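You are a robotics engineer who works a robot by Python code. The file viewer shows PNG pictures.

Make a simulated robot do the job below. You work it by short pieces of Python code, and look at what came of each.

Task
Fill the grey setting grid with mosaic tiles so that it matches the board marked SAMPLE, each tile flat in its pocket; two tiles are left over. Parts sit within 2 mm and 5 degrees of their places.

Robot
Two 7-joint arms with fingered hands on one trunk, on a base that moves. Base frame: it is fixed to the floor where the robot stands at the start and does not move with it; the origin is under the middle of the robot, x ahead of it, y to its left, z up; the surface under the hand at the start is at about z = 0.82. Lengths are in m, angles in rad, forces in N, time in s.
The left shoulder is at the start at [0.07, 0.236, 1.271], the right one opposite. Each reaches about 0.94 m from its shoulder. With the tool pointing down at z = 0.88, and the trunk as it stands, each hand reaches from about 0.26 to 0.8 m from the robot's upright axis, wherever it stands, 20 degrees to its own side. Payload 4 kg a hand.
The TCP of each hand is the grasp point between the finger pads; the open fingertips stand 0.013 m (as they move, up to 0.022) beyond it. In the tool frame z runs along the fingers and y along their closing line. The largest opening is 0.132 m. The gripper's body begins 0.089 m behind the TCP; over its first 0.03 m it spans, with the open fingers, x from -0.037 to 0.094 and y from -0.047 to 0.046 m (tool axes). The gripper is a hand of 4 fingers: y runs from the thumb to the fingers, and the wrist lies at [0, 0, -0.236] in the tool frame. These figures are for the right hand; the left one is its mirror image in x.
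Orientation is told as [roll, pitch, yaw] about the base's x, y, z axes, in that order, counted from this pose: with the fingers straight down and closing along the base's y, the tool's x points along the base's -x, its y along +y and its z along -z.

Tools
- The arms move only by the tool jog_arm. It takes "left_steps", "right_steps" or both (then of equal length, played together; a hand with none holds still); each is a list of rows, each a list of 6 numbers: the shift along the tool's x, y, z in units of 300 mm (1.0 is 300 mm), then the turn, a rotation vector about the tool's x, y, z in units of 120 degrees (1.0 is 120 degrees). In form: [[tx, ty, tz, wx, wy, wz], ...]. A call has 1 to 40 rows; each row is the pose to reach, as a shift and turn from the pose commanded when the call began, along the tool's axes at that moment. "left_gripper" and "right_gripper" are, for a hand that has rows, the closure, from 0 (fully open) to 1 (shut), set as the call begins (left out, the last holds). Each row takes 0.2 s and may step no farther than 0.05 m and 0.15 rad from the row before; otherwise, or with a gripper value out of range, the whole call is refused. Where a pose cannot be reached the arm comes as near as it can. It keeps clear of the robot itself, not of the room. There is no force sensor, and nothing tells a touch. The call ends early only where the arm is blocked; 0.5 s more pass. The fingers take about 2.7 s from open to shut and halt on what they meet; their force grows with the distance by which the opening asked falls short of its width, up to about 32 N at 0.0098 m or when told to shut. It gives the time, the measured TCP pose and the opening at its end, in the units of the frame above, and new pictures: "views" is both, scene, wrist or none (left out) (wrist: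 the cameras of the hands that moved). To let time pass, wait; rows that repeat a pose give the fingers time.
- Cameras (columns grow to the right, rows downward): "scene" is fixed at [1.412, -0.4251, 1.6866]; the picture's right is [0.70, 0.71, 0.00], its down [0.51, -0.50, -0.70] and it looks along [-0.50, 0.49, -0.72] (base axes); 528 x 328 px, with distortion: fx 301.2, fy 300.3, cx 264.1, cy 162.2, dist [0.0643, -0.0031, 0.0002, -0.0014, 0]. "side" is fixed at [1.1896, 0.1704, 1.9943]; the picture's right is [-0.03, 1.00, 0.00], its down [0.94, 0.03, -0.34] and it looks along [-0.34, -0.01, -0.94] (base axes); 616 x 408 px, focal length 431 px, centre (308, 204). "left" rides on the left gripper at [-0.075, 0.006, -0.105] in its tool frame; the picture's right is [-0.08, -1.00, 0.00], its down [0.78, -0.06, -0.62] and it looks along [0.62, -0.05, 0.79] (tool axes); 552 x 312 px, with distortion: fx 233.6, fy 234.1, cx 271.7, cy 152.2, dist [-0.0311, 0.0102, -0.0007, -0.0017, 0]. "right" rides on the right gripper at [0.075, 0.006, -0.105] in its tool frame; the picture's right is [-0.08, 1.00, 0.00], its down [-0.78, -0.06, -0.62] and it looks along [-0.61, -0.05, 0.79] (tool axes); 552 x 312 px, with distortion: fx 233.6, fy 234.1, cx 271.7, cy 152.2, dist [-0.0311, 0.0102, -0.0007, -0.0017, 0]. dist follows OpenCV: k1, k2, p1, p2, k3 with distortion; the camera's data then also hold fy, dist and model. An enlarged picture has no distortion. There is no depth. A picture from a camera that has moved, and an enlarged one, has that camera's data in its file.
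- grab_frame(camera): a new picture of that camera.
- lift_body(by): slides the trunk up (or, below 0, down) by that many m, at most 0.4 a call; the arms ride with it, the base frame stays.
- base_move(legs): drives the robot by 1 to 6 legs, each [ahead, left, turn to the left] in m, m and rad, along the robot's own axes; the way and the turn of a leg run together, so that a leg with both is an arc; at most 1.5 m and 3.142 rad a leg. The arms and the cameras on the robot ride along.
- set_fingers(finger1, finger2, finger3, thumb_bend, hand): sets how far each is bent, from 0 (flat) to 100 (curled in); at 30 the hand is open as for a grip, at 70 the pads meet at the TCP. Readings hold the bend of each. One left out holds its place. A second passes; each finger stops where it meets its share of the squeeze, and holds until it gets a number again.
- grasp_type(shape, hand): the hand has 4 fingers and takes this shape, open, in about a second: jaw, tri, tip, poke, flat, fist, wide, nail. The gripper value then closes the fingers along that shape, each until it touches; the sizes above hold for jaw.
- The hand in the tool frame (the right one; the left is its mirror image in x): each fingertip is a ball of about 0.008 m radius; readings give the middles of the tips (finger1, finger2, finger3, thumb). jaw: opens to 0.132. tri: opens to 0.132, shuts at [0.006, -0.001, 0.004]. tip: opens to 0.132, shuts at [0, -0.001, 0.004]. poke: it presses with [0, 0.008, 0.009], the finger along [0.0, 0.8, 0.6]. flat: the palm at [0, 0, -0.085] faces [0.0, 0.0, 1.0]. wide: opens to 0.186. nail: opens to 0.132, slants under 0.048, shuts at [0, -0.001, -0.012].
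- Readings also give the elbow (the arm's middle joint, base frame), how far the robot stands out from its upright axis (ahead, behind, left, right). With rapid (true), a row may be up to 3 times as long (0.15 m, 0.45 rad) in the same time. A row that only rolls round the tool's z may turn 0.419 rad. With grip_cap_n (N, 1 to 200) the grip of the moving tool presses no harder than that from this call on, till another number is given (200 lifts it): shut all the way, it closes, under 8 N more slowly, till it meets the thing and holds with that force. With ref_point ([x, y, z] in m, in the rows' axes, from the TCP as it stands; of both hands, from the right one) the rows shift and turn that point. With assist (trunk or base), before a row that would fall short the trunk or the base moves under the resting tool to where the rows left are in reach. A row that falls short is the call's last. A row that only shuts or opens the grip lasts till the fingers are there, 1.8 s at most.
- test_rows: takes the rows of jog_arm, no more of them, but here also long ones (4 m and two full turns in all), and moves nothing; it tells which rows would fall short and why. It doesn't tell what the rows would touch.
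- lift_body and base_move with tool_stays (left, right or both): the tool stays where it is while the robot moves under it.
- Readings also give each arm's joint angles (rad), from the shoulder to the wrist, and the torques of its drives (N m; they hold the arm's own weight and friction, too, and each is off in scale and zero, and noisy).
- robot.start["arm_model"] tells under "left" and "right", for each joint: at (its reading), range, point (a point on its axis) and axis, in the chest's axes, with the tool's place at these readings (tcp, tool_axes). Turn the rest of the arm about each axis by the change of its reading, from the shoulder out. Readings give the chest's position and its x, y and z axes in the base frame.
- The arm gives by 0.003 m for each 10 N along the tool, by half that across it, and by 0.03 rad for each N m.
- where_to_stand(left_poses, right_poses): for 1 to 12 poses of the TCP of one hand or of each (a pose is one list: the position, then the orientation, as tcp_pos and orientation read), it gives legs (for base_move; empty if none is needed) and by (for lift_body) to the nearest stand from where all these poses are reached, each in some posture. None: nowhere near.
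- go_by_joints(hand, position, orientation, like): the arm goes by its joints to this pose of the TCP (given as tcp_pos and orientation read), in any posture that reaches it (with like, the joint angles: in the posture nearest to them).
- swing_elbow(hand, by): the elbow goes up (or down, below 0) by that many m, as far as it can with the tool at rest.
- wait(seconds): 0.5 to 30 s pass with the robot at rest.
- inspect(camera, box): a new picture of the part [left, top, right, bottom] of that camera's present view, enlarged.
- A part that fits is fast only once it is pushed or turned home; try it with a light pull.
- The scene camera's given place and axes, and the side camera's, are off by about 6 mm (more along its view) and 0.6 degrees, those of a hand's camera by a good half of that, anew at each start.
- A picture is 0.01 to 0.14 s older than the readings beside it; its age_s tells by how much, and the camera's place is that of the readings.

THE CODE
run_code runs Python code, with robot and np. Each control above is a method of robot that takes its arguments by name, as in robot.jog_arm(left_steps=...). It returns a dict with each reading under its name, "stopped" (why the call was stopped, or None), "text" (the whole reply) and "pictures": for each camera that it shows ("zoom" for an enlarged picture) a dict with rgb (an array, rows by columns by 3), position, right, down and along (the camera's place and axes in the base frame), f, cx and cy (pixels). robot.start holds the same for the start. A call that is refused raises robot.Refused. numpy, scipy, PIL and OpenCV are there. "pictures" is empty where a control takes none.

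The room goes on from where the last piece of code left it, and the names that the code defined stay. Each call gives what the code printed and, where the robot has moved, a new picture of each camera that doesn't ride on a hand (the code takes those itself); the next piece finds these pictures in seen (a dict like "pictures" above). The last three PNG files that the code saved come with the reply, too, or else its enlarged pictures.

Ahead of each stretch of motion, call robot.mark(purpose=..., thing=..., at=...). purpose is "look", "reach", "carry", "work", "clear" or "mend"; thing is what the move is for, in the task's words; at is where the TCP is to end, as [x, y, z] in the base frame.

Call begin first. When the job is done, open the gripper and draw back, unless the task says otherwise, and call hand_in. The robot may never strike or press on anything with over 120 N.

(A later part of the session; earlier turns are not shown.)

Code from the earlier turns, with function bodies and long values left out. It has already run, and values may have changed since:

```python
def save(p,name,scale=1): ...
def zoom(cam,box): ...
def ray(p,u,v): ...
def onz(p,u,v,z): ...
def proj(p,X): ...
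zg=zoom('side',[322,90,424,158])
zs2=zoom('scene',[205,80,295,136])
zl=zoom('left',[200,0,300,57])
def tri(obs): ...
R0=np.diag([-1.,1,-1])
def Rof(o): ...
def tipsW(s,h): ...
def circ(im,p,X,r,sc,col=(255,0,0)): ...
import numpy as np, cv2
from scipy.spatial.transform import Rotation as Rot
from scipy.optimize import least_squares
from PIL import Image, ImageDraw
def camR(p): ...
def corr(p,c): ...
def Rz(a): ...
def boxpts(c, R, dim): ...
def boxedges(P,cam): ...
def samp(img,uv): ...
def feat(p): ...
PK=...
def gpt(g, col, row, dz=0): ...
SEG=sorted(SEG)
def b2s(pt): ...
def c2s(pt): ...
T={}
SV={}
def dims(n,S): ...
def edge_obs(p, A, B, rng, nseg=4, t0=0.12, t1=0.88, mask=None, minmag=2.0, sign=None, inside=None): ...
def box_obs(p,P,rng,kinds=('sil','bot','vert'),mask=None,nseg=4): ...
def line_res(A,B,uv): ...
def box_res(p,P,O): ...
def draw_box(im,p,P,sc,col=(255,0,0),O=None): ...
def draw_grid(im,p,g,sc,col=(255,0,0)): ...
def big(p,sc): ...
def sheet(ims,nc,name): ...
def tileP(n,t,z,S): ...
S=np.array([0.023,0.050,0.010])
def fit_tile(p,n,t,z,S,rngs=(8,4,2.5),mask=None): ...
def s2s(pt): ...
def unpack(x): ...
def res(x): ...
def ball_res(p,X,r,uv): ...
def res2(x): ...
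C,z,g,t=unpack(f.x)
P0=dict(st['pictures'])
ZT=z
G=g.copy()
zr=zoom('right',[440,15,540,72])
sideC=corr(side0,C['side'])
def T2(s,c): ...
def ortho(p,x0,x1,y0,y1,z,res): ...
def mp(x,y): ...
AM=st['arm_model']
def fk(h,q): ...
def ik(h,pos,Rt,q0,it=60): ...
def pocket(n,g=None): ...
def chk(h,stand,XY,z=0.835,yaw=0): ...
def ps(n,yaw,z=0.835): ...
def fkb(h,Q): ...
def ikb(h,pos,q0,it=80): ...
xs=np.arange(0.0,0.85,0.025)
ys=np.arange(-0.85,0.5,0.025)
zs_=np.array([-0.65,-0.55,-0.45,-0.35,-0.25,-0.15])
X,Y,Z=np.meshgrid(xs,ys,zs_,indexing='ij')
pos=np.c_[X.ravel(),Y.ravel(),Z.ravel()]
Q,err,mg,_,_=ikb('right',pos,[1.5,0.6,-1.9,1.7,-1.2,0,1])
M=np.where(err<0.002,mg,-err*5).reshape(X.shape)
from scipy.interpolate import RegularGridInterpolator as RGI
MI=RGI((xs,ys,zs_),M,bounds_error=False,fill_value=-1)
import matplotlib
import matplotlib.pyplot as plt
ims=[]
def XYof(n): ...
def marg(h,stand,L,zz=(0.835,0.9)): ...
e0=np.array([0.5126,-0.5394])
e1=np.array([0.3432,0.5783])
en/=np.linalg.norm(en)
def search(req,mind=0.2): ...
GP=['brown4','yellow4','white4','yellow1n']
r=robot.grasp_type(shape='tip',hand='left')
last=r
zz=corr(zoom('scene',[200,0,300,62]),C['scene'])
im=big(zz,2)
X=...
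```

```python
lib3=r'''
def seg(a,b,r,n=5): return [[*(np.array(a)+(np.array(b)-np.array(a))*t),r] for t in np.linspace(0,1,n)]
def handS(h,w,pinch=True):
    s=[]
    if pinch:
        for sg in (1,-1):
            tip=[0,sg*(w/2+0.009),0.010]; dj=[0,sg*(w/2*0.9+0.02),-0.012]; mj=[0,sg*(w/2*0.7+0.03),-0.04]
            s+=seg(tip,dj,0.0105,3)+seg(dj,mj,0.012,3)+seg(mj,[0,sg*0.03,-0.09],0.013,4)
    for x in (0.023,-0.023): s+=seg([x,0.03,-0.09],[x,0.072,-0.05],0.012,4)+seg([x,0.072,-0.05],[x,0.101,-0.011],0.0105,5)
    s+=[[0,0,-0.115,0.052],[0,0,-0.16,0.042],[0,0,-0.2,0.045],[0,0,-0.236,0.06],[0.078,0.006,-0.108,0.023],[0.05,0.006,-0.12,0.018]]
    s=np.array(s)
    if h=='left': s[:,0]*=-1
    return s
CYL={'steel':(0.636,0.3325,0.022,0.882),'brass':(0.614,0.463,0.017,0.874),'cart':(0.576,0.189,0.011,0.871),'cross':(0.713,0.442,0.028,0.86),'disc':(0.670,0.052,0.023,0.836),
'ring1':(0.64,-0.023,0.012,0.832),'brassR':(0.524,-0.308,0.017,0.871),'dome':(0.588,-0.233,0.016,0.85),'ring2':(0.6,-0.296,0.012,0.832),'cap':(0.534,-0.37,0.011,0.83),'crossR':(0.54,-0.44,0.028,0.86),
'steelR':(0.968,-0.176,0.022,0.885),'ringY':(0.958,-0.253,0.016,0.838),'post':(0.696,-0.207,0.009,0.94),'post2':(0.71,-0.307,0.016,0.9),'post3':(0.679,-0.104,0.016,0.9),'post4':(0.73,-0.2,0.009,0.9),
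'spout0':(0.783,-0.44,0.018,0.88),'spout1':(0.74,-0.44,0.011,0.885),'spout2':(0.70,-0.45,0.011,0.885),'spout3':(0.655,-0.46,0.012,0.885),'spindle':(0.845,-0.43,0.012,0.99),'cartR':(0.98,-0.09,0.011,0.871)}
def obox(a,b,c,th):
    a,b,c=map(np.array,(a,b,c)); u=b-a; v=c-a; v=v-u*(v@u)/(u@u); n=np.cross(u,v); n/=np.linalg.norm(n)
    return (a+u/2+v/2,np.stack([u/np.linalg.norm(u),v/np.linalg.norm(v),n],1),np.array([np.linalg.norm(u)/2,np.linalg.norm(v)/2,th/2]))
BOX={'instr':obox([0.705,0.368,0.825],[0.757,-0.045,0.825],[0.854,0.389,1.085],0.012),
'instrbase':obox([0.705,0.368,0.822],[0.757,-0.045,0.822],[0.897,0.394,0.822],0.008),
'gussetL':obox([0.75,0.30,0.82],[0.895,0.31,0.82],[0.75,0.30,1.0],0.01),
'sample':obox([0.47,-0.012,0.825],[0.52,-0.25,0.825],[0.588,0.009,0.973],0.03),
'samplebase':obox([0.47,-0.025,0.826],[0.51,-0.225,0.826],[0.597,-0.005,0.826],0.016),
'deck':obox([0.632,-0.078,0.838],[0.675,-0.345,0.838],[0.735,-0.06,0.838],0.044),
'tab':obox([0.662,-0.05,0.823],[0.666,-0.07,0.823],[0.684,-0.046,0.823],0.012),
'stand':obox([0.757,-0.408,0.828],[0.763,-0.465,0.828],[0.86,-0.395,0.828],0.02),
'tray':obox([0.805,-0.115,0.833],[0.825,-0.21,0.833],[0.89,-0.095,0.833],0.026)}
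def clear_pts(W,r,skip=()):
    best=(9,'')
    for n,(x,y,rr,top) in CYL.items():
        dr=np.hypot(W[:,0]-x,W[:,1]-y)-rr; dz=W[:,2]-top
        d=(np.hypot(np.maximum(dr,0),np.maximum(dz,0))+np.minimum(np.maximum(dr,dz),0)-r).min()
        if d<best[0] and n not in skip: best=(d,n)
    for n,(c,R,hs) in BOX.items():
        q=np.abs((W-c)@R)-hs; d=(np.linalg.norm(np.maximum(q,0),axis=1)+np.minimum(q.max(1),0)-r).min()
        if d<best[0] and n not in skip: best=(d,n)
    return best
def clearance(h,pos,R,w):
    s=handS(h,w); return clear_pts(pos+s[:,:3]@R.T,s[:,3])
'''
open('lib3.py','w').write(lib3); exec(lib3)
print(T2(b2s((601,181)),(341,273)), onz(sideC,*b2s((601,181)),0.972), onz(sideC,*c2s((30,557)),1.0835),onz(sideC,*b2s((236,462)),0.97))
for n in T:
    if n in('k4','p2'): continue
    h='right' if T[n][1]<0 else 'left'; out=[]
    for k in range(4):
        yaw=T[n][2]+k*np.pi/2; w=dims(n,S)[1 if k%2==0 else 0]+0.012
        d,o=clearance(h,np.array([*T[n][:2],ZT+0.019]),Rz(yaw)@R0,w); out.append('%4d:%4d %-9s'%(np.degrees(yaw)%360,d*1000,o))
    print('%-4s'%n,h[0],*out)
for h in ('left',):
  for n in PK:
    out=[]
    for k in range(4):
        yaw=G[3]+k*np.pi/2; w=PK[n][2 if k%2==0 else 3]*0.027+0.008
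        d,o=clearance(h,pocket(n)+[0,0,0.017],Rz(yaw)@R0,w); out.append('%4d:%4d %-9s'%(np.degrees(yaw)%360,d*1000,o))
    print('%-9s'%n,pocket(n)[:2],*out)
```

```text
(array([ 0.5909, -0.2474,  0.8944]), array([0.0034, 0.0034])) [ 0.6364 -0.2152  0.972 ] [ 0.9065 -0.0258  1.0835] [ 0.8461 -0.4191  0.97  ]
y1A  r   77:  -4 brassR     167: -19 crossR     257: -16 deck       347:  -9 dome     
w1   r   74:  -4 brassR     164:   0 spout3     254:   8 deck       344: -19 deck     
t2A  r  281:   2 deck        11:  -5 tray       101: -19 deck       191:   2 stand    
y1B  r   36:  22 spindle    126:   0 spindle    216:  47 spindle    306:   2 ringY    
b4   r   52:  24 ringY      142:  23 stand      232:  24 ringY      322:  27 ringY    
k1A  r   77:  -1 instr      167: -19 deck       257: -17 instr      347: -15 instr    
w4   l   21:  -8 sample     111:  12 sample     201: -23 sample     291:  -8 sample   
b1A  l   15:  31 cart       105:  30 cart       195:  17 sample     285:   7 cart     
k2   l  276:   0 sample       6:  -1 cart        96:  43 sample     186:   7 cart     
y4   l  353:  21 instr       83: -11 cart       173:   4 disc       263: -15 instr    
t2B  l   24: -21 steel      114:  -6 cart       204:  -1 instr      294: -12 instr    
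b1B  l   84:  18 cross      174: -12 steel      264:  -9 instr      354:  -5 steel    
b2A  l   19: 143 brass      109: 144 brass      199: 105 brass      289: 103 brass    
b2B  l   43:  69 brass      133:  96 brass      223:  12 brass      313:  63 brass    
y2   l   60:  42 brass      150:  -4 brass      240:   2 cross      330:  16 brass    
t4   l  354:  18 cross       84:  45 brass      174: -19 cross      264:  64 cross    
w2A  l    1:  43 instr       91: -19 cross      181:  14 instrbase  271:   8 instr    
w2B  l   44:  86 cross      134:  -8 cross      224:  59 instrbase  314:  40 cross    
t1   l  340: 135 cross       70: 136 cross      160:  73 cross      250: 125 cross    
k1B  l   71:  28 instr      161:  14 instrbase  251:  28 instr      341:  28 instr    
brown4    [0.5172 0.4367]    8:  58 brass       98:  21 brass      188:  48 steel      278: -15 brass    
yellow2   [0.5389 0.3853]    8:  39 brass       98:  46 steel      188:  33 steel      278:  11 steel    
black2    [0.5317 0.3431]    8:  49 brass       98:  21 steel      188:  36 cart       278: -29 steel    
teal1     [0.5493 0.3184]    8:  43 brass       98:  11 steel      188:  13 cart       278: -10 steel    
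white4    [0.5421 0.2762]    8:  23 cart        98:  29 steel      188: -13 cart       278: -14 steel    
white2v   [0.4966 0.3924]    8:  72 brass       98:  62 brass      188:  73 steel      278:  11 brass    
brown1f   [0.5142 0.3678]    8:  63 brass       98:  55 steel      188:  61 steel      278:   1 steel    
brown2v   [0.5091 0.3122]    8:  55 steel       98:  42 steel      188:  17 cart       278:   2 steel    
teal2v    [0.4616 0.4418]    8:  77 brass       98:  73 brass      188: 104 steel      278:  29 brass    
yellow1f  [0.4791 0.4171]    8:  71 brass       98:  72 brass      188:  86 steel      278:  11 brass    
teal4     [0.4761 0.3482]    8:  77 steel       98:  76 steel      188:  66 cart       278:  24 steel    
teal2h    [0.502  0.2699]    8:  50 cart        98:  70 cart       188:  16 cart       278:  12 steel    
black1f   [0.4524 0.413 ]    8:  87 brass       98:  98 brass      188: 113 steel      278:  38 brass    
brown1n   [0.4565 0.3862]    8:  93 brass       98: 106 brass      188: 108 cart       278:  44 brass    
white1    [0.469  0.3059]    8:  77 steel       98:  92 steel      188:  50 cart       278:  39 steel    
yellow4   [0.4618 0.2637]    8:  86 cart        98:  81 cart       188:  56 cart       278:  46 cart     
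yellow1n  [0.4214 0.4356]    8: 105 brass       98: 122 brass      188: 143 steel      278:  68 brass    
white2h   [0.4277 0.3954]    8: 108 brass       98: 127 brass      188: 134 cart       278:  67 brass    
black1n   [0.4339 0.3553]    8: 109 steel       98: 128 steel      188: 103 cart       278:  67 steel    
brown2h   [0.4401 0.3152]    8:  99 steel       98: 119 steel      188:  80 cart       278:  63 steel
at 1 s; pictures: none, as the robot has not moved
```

```python
def ikw(h,s,pos,yaw,seed):
    Rc=np.array(s['chest axes']).T; c=np.array(s['chest position'])
    return ik(h,Rc.T@(np.array(pos)-c),Rc.T@Rz(np.radians(yaw))@R0,seed,it=100)
seed=[1.3,1.2,-1.7,1.8,-1.2,0,-2]
for n,yaw,z in [('b2A',20,0.95),('b2A',20,0.84),('brown2v',9,0.85),('b2B',43,0.84),('brown2h',99,0.85),('b1B',84,0.84),('y2',60,0.84),('yellow2',99,0.85),('k2',96,0.84),('black2',9,0.85),('y4',-6,0.84),('yellow4',9,0.85),('w4',112,0.84),('t2B',25,0.84),('teal2v',9,0.85),('b1A',105,0.84)]:
    q,e,mg,pts=ikw('left',last,[*XYof(n),z],yaw,seed); print(n,round(e,4),round(mg,2),q.round(2),pts[3].round(2))
```

```text
b2A 0.0207 0.0 [ 1.83  1.44 -1.89  1.66 -1.47  0.03 -2.58] [0.14 0.57 0.01]
b2A 0.0 0.22 [ 1.35  1.39 -1.68  1.57 -1.24 -0.04 -2.62] [ 0.16  0.57 -0.02]
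brown2v 0.0 0.25 [ 1.59  0.89 -1.94  1.72 -1.22 -0.04 -2.17] [ 0.31  0.49 -0.01]
b2B 0.0 0.24 [ 1.49  1.15 -1.85  1.24 -1.22  0.08 -2.28] [ 0.24  0.54 -0.02]
brown2h 0.0 0.2 [ 1.53  1.04 -1.88  1.97 -1.26 -0.15 -0.51] [ 0.27  0.52 -0.02]
b1B 0.0 0.22 [ 1.49  0.65 -1.89  0.9  -1.24  0.17 -1.39] [ 0.36  0.42 -0.03]
y2 0.0 0.29 [ 1.48  0.67 -2.12  0.53 -1.17  0.47 -2.11] [ 0.35  0.43 -0.04]
yellow2 0.0 0.22 [ 1.54  0.95 -1.87  1.51 -1.25  0.   -0.85] [ 0.29  0.5  -0.01]
k2 0.0 0.26 [ 1.55  0.29 -1.94  1.29 -1.2   0.09 -0.45] [ 0.41  0.3  -0.02]
black2 0.0 0.26 [ 1.59  0.89 -1.95  1.6  -1.21  0.   -2.28] [ 0.31  0.49 -0.  ]
y4 0.0 0.35 [ 1.58  0.18 -2.13  0.93 -1.11  0.33 -2.42] [ 0.41  0.27 -0.01]
yellow4 0.0 0.24 [ 1.58  0.87 -1.94  1.92 -1.23 -0.11 -1.96] [ 0.31  0.48 -0.01]
w4 0.0 0.29 [ 1.58  0.26 -1.97  1.61 -1.18 -0.    0.17] [ 0.41  0.29 -0.01]
t2B 0.0 0.28 [ 1.54  0.33 -2.02  0.88 -1.19  0.26 -2.1 ] [ 0.4   0.32 -0.02]
teal2v 0.0 0.21 [ 1.52  1.22 -1.84  1.72 -1.25 -0.07 -2.49] [ 0.21  0.55 -0.01]
b1A 0.0 0.28 [ 1.57  0.43 -1.96  1.61 -1.19 -0.01 -0.13] [ 0.39  0.35 -0.01]
at 1 s; pictures: none, as the robot has not moved
```

```python
qa=np.array(last['left_joint angles']); qb,e,mg,_=ikw('left',last,[*XYof('b2A'),0.92],20,seed); print(qb,e,mg)
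Rc=np.array(last['chest axes']).T; c=np.array(last['chest position'])
for t_ in np.linspace(0,1,9):
    p,R,pts_,_=fk('left',qa+(qb-qa)*t_); print((c+Rc@p).round(3),(Rc@R)[:,2].round(2),(c+Rc@pts_[3]).round(2),clearance('left',c+Rc@p,Rc@R,0.132))
```

```text
[ 1.6285  1.4375 -1.7501  1.6446 -1.4486 -0.0014 -2.5863] 1.2797710796154182e-16 0.017514534563265016
[0.418 0.393 1.076] [ 0.  0. -1.] [0.16 0.51 1.47] (np.float64(0.2522101719647831), 'brass')
[0.412 0.465 1.082] [ 0.08  0.   -1.  ] [0.11 0.53 1.45] (np.float64(0.2599148758488269), 'brass')
[0.396 0.518 1.069] [ 0.12 -0.01 -0.99] [0.07 0.55 1.42] (np.float64(0.24717525389113904), 'brass')
[0.382 0.549 1.04 ] [ 0.14 -0.05 -0.99] [0.05 0.57 1.38] (np.float64(0.23485406752917692), 'brass')
[0.375 0.56  1.003] [ 0.14 -0.09 -0.99] [0.05 0.58 1.34] (np.float64(0.21726510431045815), 'brass')
[0.378 0.556 0.967] [ 0.12 -0.12 -0.99] [0.06 0.58 1.3 ] (np.float64(0.1955747598062339), 'brass')
[0.39  0.548 0.938] [ 0.08 -0.12 -0.99] [0.08 0.58 1.28] (np.float64(0.1739229822846249), 'brass')
[0.407 0.542 0.921] [ 0.04 -0.09 -1.  ] [0.11 0.58 1.26] (np.float64(0.15523898748707915), 'brass')
[0.426 0.549 0.92 ] [ 0. -0. -1.] [0.15 0.58 1.27] (np.float64(0.14030937903133567), 'brass')
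at 1 s; pictures: none, as the robot has not moved
```

```python
qb,e,mg,_=ikw('left',last,[*XYof('b2A'),0.905],20,seed); print(qb,mg)
r=robot.go_by_joints(hand='left',position=[float(T['b2A'][0]),float(T['b2A'][1]),0.905],orientation=[0,0,float(T['b2A'][2])],like=[float(x) for x in qb]); print(r['text']); last=r
def look(h,X,rad,zmax=6.0):
    # enlarged picture round the world point X, rad metres to each side
    p=corr(robot.grab_frame(camera=h)['pictures'][h],C[h]); X=np.array(X); u,v=proj(p,X)[0]; Hh,Ww=p['rgb'].shape[:2]
    d=(X-p['position'])@p['along']; hh=max(Hh/2/zmax,rad/d*p['f']); hw=hh*Ww/Hh
    b=[max(0,u-hw),max(0,v-hh),min(Ww,u+hw),min(Hh,v+hh)]
    z=zoom(h,b); z['cam']=h; return z
p=robot.grab_frame(camera='left')['pictures']['left']; save(p,'a.png',2)
z1=look('left',[*T['b2A'][:2],ZT+0.005],0.035); im=big(z1,2); draw_box(im,corr(z1,C['left']),tileP('b2A',T['b2A'],ZT,S),2); im.save('b.png')
```

```text
[ 1.5672  1.4324 -1.7283  1.6351 -1.4101 -0.0109 -2.5909] 0.055968433169882426
time: 6.0
left_tcp_pos: [0.4262, 0.5494, 0.9039]
left_orientation: [0.001, 0.0, 0.343]
left_width: 0.1322
left_shape: tip
left_bend: [1.0, 30.0, 1.0, 30.0]
left_fingertips: [[-0.0232, 0.1005, -0.0114], [-0.0005, 0.0742, 0.005], [0.0228, 0.1009, -0.011], [0.0007, -0.0761, 0.004]]
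left_joint angles: [1.555, 1.442, -1.71, 1.653, -1.415, -0.016, -2.588]
left_joint torques: [11.42, 1.3, 7.91, -0.01, -0.14, -0.1, 0.05]
left_elbow: [0.1446, 0.5755, 1.2643]
right_tcp_pos: [0.4114, -0.0206, 1.0735]
right_orientation: [-0.002, 0.004, 0.0]
right_width: 0.1318
right_shape: jaw
right_bend: [30.0, 30.0, 30.0, 30.0]
right_fingertips: [[0.023, 0.0743, 0.005], [-0.0001, 0.0739, 0.0057], [-0.0236, 0.074, 0.0054], [0.0002, -0.0742, 0.0041]]
right_joint angles: [1.977, 0.302, -1.628, 2.028, -1.454, 0.375, 1.737]
right_joint torques: [20.12, 2.02, 11.05, -3.09, -0.09, -0.04, 0.01]
right_elbow: [0.3842, -0.3094, 1.4027]
trunk travel left (down, up): [-0.75, 0.19]
robot x, y, heading: [-0.0041, 0.0, -0.004]
stands out: [0.522, 0.288, 0.666, 0.366]
chest position: [0.0023, 0.0022, 1.2695]
chest axes: [[1.0, 0.0, -0.0031], [0.0, 1.0, -0.0019], [0.0031, 0.0019, 1.0]]
at 6 s; pictures: scene, side, a.png, b.png
```

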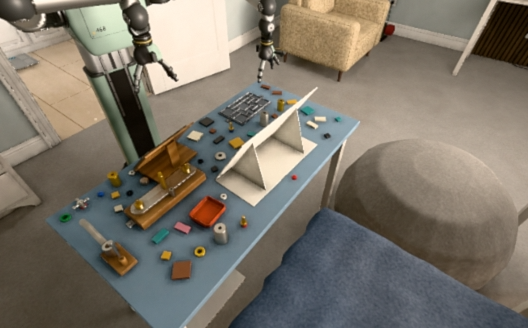

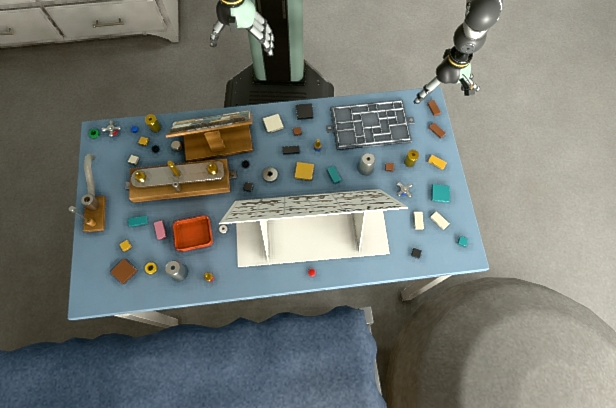

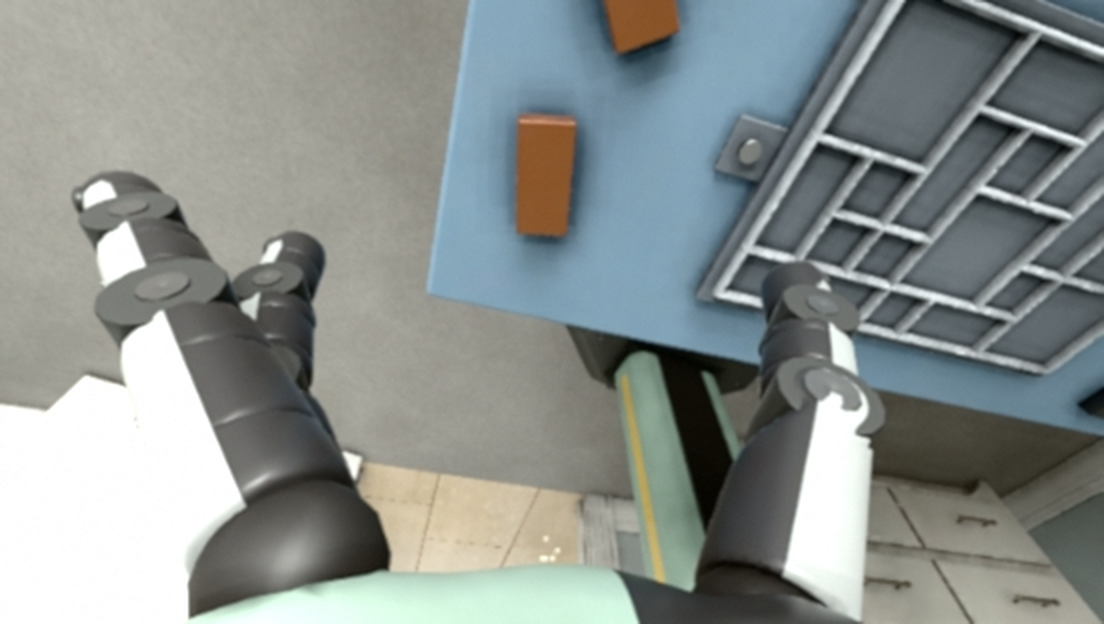

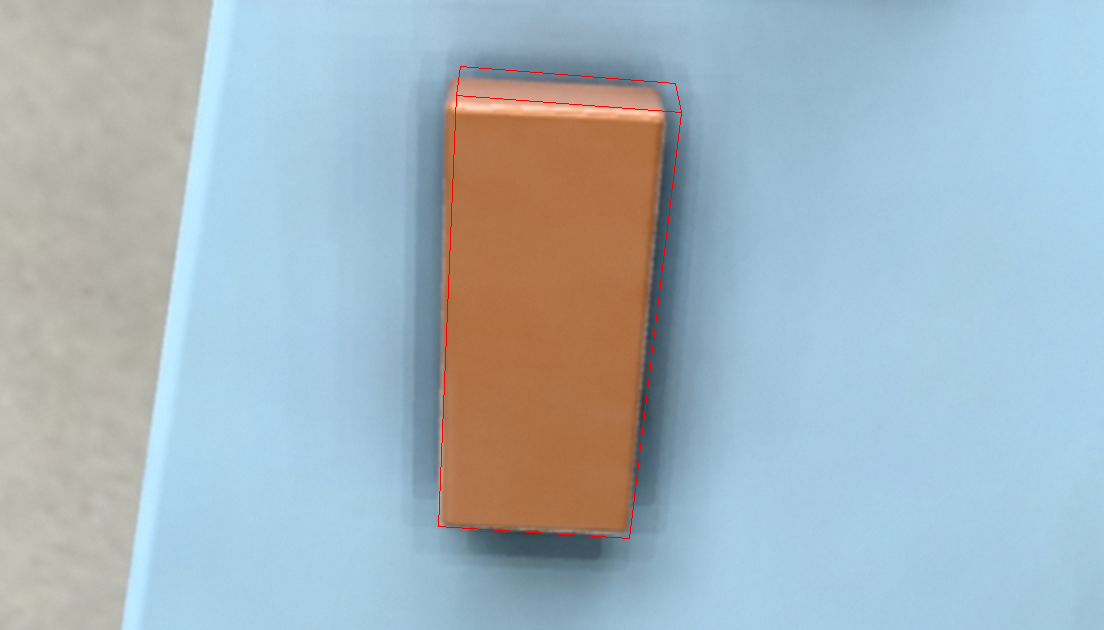

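```python
za=look('left',gpt(G,0.6,4),0.02); im=big(za,2); im.save('a.png')
zb=look('left',gpt(G,2,2),0.05); im=big(zb,2); draw_grid(im,corr(zb,C['left']),G,2); im.save('b.png')
zc=zoom('scene',[236,88,262,104]); save(zc,'c.png',2)
```

```text
at 6 s; pictures: a.png, b.png, c.png
```

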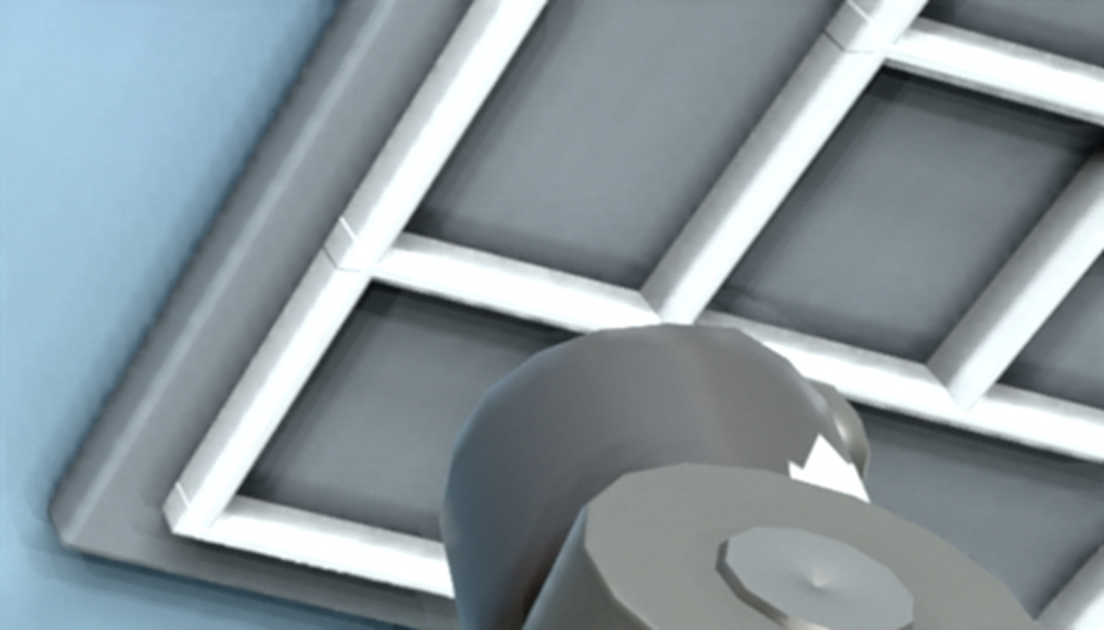

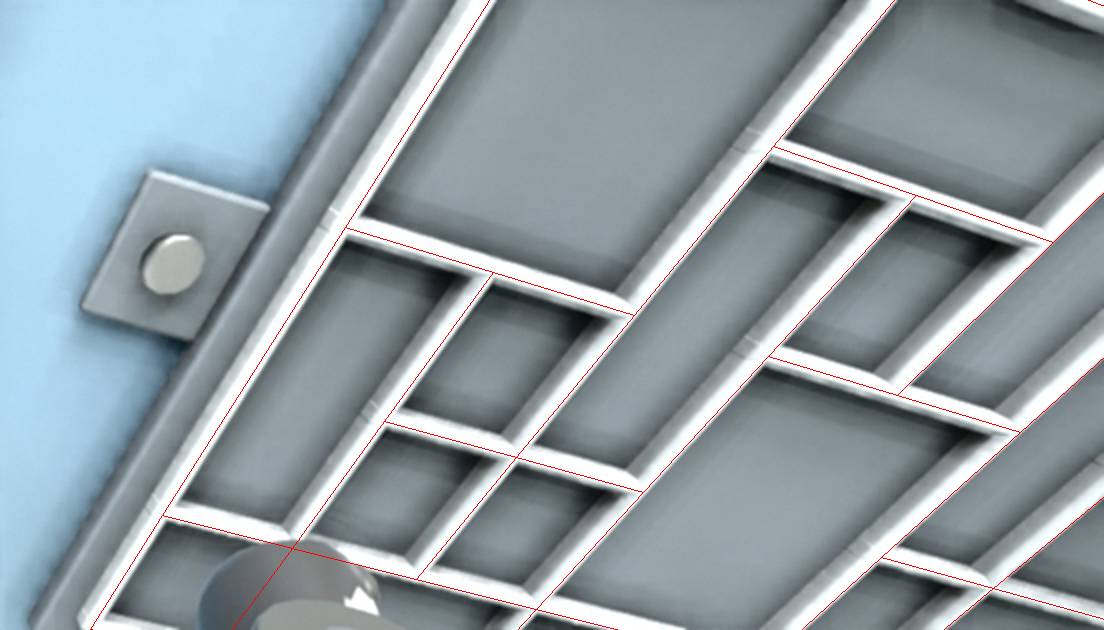

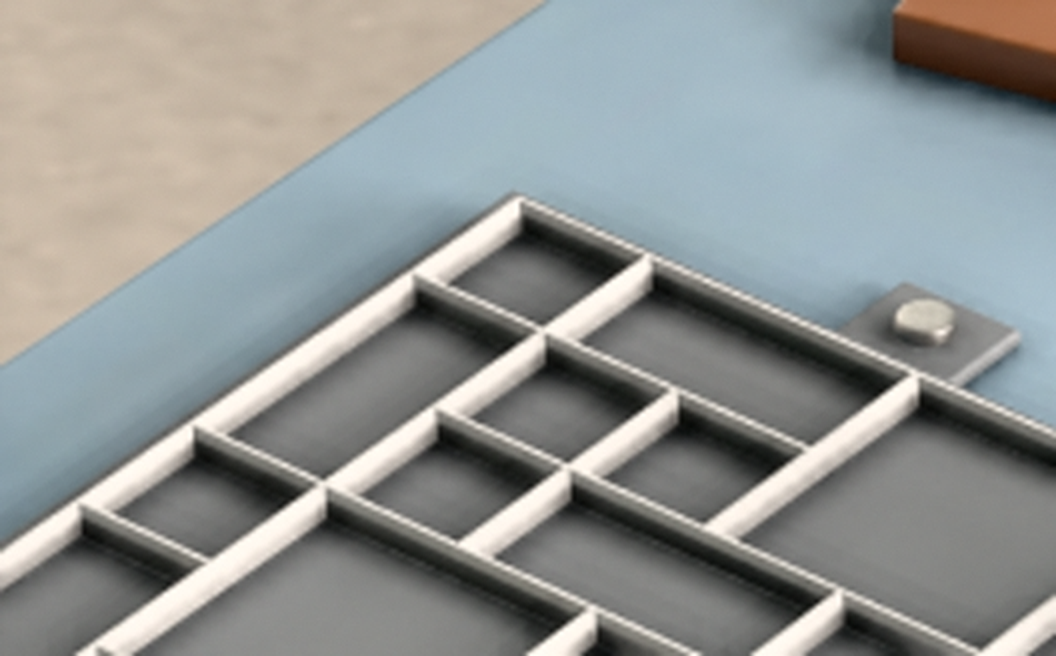

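```python
lib4=r'''
def pose(s,h): return np.array(s[h+'_tcp_pos'],float),Rof(s[h+'_orientation'])
def yawof(R): return np.arctan2(-R[0,1],R[1,1])
def path_rows(p0,R0_,way,R1,dyaw=None,vmax=0.04,wmax=0.135,nmin=2,blend=0.025,rot_span=(0,1)):
    # way: list of world points; corners rounded; eased; returns world poses
    P=[np.array(p0,float)]+[np.array(w,float) for w in way]; pts=[P[0]]
    for i in range(1,len(P)-1):
        a,b,c=P[i-1],P[i],P[i+1]; la=np.linalg.norm(b-a); lc=np.linalg.norm(c-b)
        if la<1e-6 or lc<1e-6: continue
        s=b+(a-b)/la*min(blend,la*0.5); e=b+(c-b)/lc*min(blend,lc*0.5)
        for t in np.linspace(0,1,12): pts.append((1-t)**2*s+2*t*(1-t)*b+t*t*e)
    pts.append(P[-1]); pts=np.array(pts); L=np.r_[0,np.cumsum(np.linalg.norm(np.diff(pts,axis=0),axis=1)+1e-9)]
    y0=yawof(R0_); y1=yawof(R1)
    if dyaw is None: dyaw=(y1-y0+np.pi)%(2*np.pi)-np.pi
    A0=Rz(-y0)@R0_; A1=Rz(-y1)@R1; tv=Rot.from_matrix(A1@A0.T).as_rotvec()
    # dense samples with a cost that counts shift, turn and nearness to the ends
    u=np.linspace(0,1,600); X=np.stack([np.interp(u*L[-1],L,pts[:,k]) for k in range(3)],1)
    fr=np.clip((u-rot_span[0])/(rot_span[1]-rot_span[0]),0,1)
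    ds=np.linalg.norm(np.diff(X,axis=0),axis=1); dr=np.abs(np.diff(fr))*np.hypot(dyaw,np.linalg.norm(tv))
    dend=np.minimum(u,1-u)[1:]*L[-1]; v=np.minimum(vmax,np.sqrt(0.004**2+2*0.012*dend))
    cost=np.r_[0,np.cumsum(np.maximum(ds/v,dr/wmax)+1e-9)]; n=max(nmin,int(np.ceil(cost[-1])))
    out=[]
    for k in range(1,n+1):
        uu=np.interp(cost[-1]*k/n,cost,u); f=np.interp(uu,u,fr)
        out.append((np.array([np.interp(uu*L[-1],L,pts[:,j]) for j in range(3)]),Rz(y0+dyaw*f)@Rot.from_rotvec(tv*f).as_matrix()@A0))
    return out
def torows(p0,R0_,poses):
    return [[float(x) for x in np.r_[R0_.T@(p-p0)/0.3,Rot.from_matrix(R0_.T@R).as_rotvec()/(2*np.pi/3)]] for p,R in poses]
def brief(s,h):
    return '%s t=%.1f stop=%s tcp=%s rpy=%s w=%.4f tips=%s %s q=%s chest=%.3f'%(h[0],s['time'],s['stopped'],np.round(s[h+'_tcp_pos'],4),np.degrees(s[h+'_orientation']).round(2),s[h+'_width'],np.array(s[h+'_fingertips'][1]),np.array(s[h+'_fingertips'][3]),np.round(s[h+'_joint angles'],2),s['chest position'][2])
LOG=[]
def jog(h,poses,grip=None,test=False,**kw):
    global last
    p0,Rr=pose(last,h); rows=torows(p0,Rr,poses); a={h+'_steps':rows}
    if test: return robot.test_rows(**a)
    if grip is not None: a[h+'_gripper']=float(grip)
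    a.update(kw); r=robot.jog_arm(**a); last=r; LOG.append((h,poses[-1],r)); e=pose(r,h)[0]-poses[-1][0]
    print(len(rows),'rows',brief(r,h),'err mm',(e*1000).round(1))
    return r
def move(h,way,R1=None,grip=None,test=False,jk={},**kw):
    p0,Rr=pose(last,h); return jog(h,path_rows(p0,Rr,way,Rr if R1 is None else R1,**kw),grip,test,**jk)
def gval(w): return 1-w/0.1322
def Ryaw(a): return Rz(a)@R0
'''
open('lib4.py','w').write(lib4); exec(lib4)
lib5=r'''
WALL=np.array([0.0015,0.0015,0.005])  # half width, roof drop, height
def wall_lines(g,segs,cam,side,W):
    # segs N x4; side +-1: outline of the wall on that side as seen from cam
    A=gpt(g,segs[:,0],segs[:,1]); B=gpt(g,segs[:,2],segs[:,3]); d=(B-A)/np.linalg.norm(B-A,axis=1)[:,None]; n=np.cross([0,0,1.],d)*side[:,None]
    s=((A-cam)*n).sum(1); hgt=cam[2]-A[:,2]
    ridge=s/hgt>(s+W[0])/(hgt+W[1])
    off=np.where(ridge[:,None],0,n*W[0]-[0,0,W[1]])
    return A+off,B+off,s/hgt,n
SEGA=np.array(SEG,float)
def ray_box_hit(o,X,P):
    c=P.mean(0); ax=np.stack([P[0]-P[1],P[0]-P[3],P[0]-P[4]],1); hs=np.linalg.norm(ax,axis=0)/2; ax=ax/(2*hs); hs=hs+0.0012
    oo=(o-c)@ax; dd=(X-o)@ax+1e-12; t1=(-hs-oo)/dd; t2=(hs-oo)/dd
    lo=np.minimum(t1,t2).max(1); hi=np.maximum(t1,t2).min(1); return (lo<hi)&(lo<1.0)&(hi>0)
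def ray_sph_hit(o,X,Sp):
    d=X-o; L=np.linalg.norm(d,axis=1); d=d/L[:,None]; v=Sp[:,:3]-o; t=d@v.T
    return ((((v*v).sum(1)[None]-t*t)<Sp[:,3]**2)&(t>0)&(t<L[:,None]+0.002)).any(1)
def grid_obs(p,g,rng,boxes=(),sph=None,W=None):
    W=WALL if W is None else W
    cam=np.array(p['position']); O=[]; H,Wd=p['rgb'].shape[:2]
    for sd in (1,-1):
        side=np.full(len(SEGA),sd); A,B,sl,n=wall_lines(g,SEGA,cam,side,W)
        for i in np.where(sl>0.0)[0]:
            for t0,t1 in ((0.22,0.5),(0.5,0.78)):
                X=A[i]+np.outer([t0,(t0+t1)/2,t1],B[i]-A[i])
                if ((X-cam)@p['along']).min()<0.04: continue
                q=proj(p,np.r_[X,X[1:2]-n[i]*0.002])
                if q[:,0].min()<0 or q[:,1].min()<0 or q[:,0].max()>Wd or q[:,1].max()>H: continue
                XX=np.r_[X,X+n[i]*0.0012]
                if any(ray_box_hit(cam,XX,P).any() for P in boxes): continue
                if sph is not None and ray_sph_hit(cam,XX,sph).any(): continue
                for uv,m,nn in edge_obs(p,q[0],q[2],rng,nseg=1,t0=0,t1=1,sign=np.array([-1.,0,0]),inside=q[3],minmag=4): O.append((i,sd,uv[0],uv[1],m))
    return np.array(O).reshape(-1,5)
def grid_res(p,g,O,W=None):
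    A,B,sl,n=wall_lines(g,SEGA[O[:,0].astype(int)],np.array(p['position']),O[:,1],WALL if W is None else W)
    return line_res(proj(p,A),proj(p,B),O[:,2:4])*O[:,1]
def handSph(s,h,grow=0.002):
    sp=handS(h,s[h+'_width']); sp=sp[sp[:,2]>-0.095]; p,R=pose(s,h); return np.c_[p+sp[:,:3]@R.T,sp[:,3]+grow]
def dots(im,O,sc,col=(0,255,0)):
    d=ImageDraw.Draw(im)
    for o in O: d.ellipse([o[2]*sc-2.5,o[3]*sc-2.5,o[2]*sc+2.5,o[3]*sc+2.5],outline=col)
def fit_grid_cam(p,g,rngs,boxes=(),sph=None,sig=(0.001,0.002)):
    # small extra correction of this picture's camera so that the grid lines up
    p=dict(p); p.pop('Rn',None); p.pop('pn',None); feat(p); c=np.zeros(6); sg=np.repeat(sig,3)
    for r in rngs:
        q=corr(p,c); O=grid_obs(q,g,r,boxes,sph)
        if len(O)<4: return q,O,99,c
        f=least_squares(lambda x:np.r_[grid_res(corr(p,x),g,O)/0.7,x/sg],c,loss='soft_l1',x_scale=1e-3); c=f.x
    return corr(p,c),O,np.sqrt(np.mean(f.fun[:-6]**2))*0.7,c
'''
open('lib5.py','w').write(lib5); exec(lib5)
zb2=look('left',gpt(G,5,3),0.045)
GOBS=[]  # (picture, shot, obs)
ims=[]
for zz,cam,shot,sph,rg in [(zb,'left',1,handSph(last,'left'),(8,5,3)),(zb2,'left',1,handSph(last,'left'),(8,5,3)),(zl,'left',0,None,(8,5,3)),(zr,'right',0,None,(8,5,3)),(zg,'side',0,None,(3,2,2)),(zs2,'scene',0,None,(3,2,2))]:
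    zz['cam']=cam; feat(zz); q,O,e,c=fit_grid_cam(corr(zz,C[cam]),G,rg,sph=sph); print(cam,len(O),round(e,2),c)
    GOBS.append((zz,(cam,shot),O)); im=big(zz,1.5); dots(im,O,1.5); ims.append(im)
sheet(ims,2,'a.png')
```

```text
left 52 0.33 [-0.001   0.0003 -0.0009  0.0017 -0.     -0.0006]
left 45 0.24 [-0.0013  0.0007 -0.0008  0.0029  0.0008 -0.0005]
left 30 0.94 [-0.0001  0.0005 -0.0018  0.0007  0.0001 -0.0005]
right 2 99 [0. 0. 0. 0. 0. 0.]
side 138 0.12 [ 0.      0.0008 -0.0076 -0.0009 -0.0006 -0.0022]
scene 131 0.23 [ 0.0005  0.0054 -0.0033  0.0024 -0.0008  0.0001]
at 6 s; pictures: a.png
```

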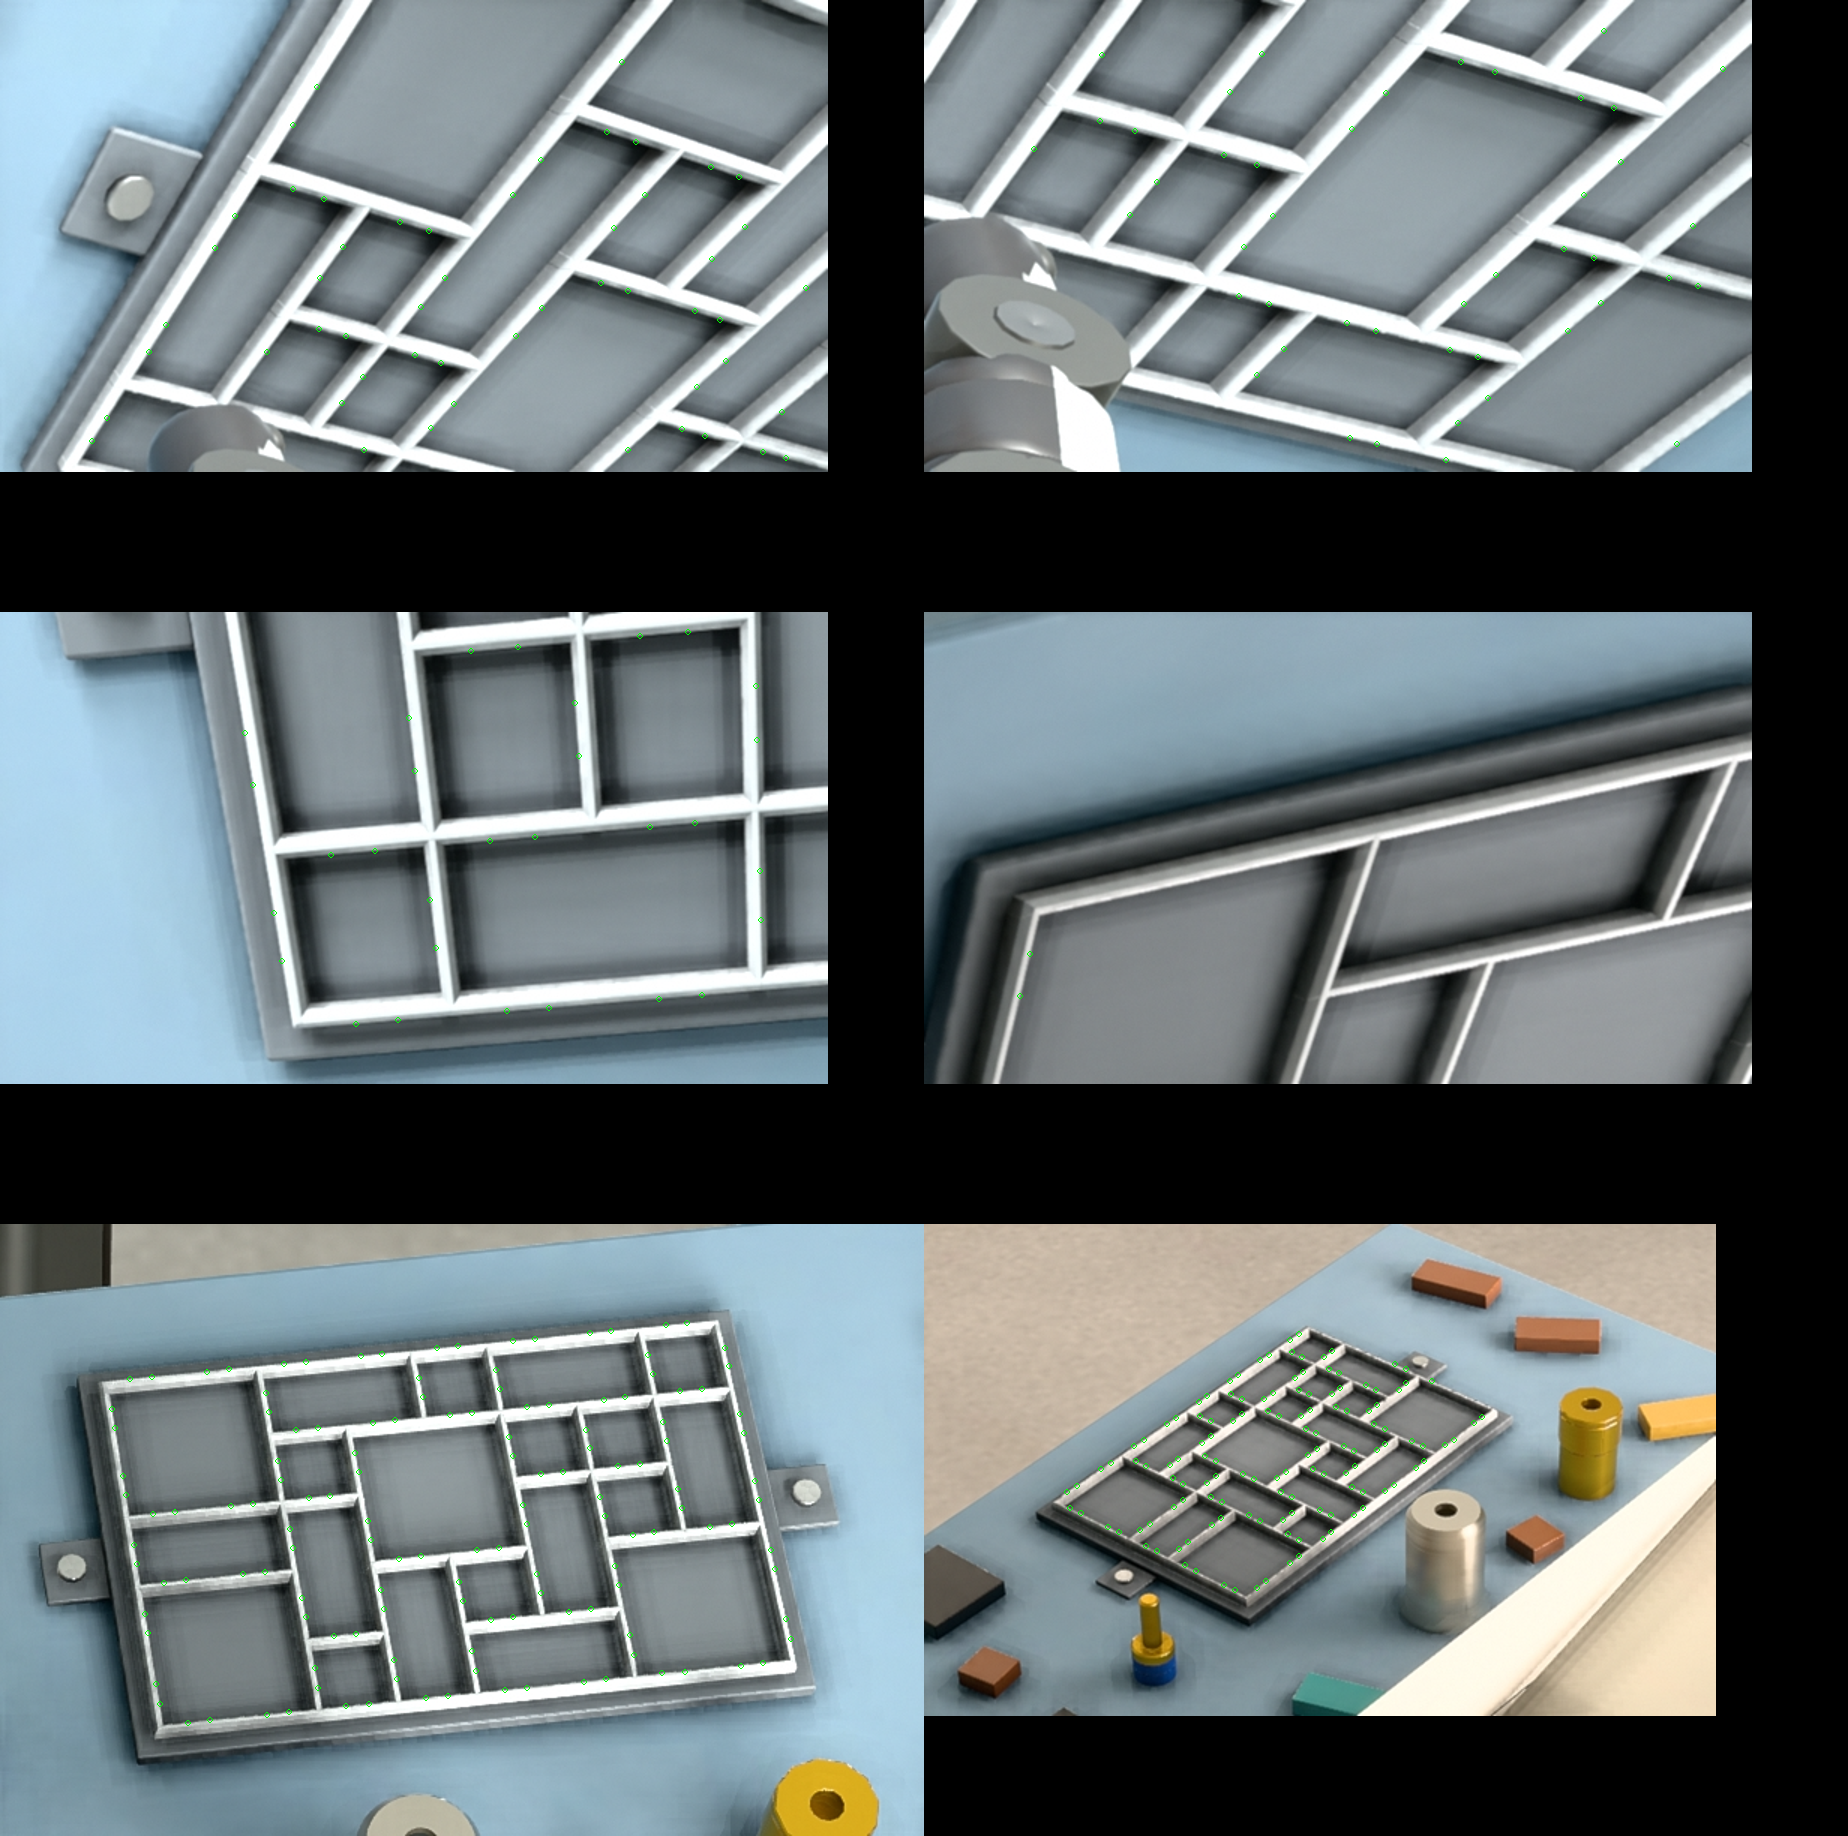

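```python
lib6=r'''
BEV=0.0008
def rbox_res(p,P,O,r=None):
    # rounded box: P are the sharp corners
    r=BEV if r is None else r
    c=P.mean(0); ax=np.stack([P[0]-P[1],P[0]-P[3],P[0]-P[4]],1); ax/=np.linalg.norm(ax,axis=0)
    Pi=P-r*np.sign((P-c)@ax)@ax.T; q=proj(p,Pi); i=O[:,0].astype(int); j=O[:,1].astype(int)
    d=line_res(q[i],q[j],O[:,2:4]); s=np.sign(line_res(q[i],q[j],np.tile(q.mean(0),(len(i),1))))
    dep=((Pi[i]+Pi[j])/2-p['position'])@p['along']
    return -s*d-r*p['f']/dep
def box_res(p,P,O): return rbox_res(p,P,O)
def sph_mask(p,sph):
    H,Wd=p['rgb'].shape[:2]; u,v=np.meshgrid(np.arange(0,Wd,3)+1.5,np.arange(0,H,3)+1.5)
    D=((u-p['cx'])/p['f'])[...,None]*p['right']+((v-p['cy'])/p['f'])[...,None]*p['down']+p['along']
    o=np.array(p['position']); m=ray_sph_hit(o,o+D.reshape(-1,3),sph).reshape(u.shape)
    return cv2.resize(m.astype(np.float32),(Wd,H),interpolation=cv2.INTER_LINEAR)
'''
open('lib6.py','w').write(lib6); exec(lib6)
S=np.array([0.0226,0.0496,0.010])
TOBS=[]; ims=[]
def addT(n,zz,cam,shot,rngs,mask=None,show=True):
    zz['cam']=cam; feat(zz); q=corr(zz,C[cam]); t,O,e=fit_tile(q,n,T[n],ZT,S,rngs=rngs,mask=mask)
    if show:
        im=big(zz,1); draw_box(im,q,tileP(n,t,ZT,S),1,O=O); ims.append(im); print(n,cam,len(O),round(e,2),((t-T[n])*[1000,1000,57.3]).round(1))
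    if e<1.6: TOBS.append((zz,(cam,shot),n,O))
for n in T: addT(n,SV[n],'side',0,(4,3,2.5),show=False)
sc0=corr(P0['scene'],C['scene'])
for n in ['b2A','b2B','t4','t1','k1B','w2A','k4','w4','b1A','k2','y4','y1A','w1','t2A','p2','y1B','b4']:
    u,v=proj(sc0,[*T[n][:2],0.825])[0]; addT(n,zoom('scene',[u-44,v-27,u+44,v+27]),'scene',0,(5,3,2.5),show=False)
for n in ['w4','k4','b1A','k2','w2B','t1']: addT(n,look('right',[*T[n][:2],ZT+0.005],0.035),'right',1,(14,8,4,3))
addT('b2A',z1,'left',1,(12,6,4,3))
q,O,e,c=fit_grid_cam(corr(zr,C['right']),G,(14,8,4,3)); print(len(O),e); GOBS[3]=(zr,('right',0),O)
zr2=look('right',gpt(G,4,2.5),0.07); feat(zr2); q,O,e,c=fit_grid_cam(corr(zr2,C['right']),G,(6,4,3),sph=None); print(len(O),e); im=big(zr2,1); dots(im,O,1); ims.append(im)
sheet(ims,3,'a.png'); print(len(TOBS))
```

```text
w4 right 18 0.95 [ 0.9 -0.4  0.5]
k4 right 13 1.32 [0.5 0.1 0.9]
b1A right 18 0.32 [1.2 0.1 1. ]
k2 right 19 0.69 [1.1 0.3 0.4]
w2B right 22 1.12 [ 4.   4.5 -1.1]
t1 right 22 2.17 [2.6 3.1 1.3]
b2A left 18 0.48 [-0.6  0.5  1.6]
22 0.10582698070787754
83 0.31102742831408886
45
at 6 s; pictures: a.png
```

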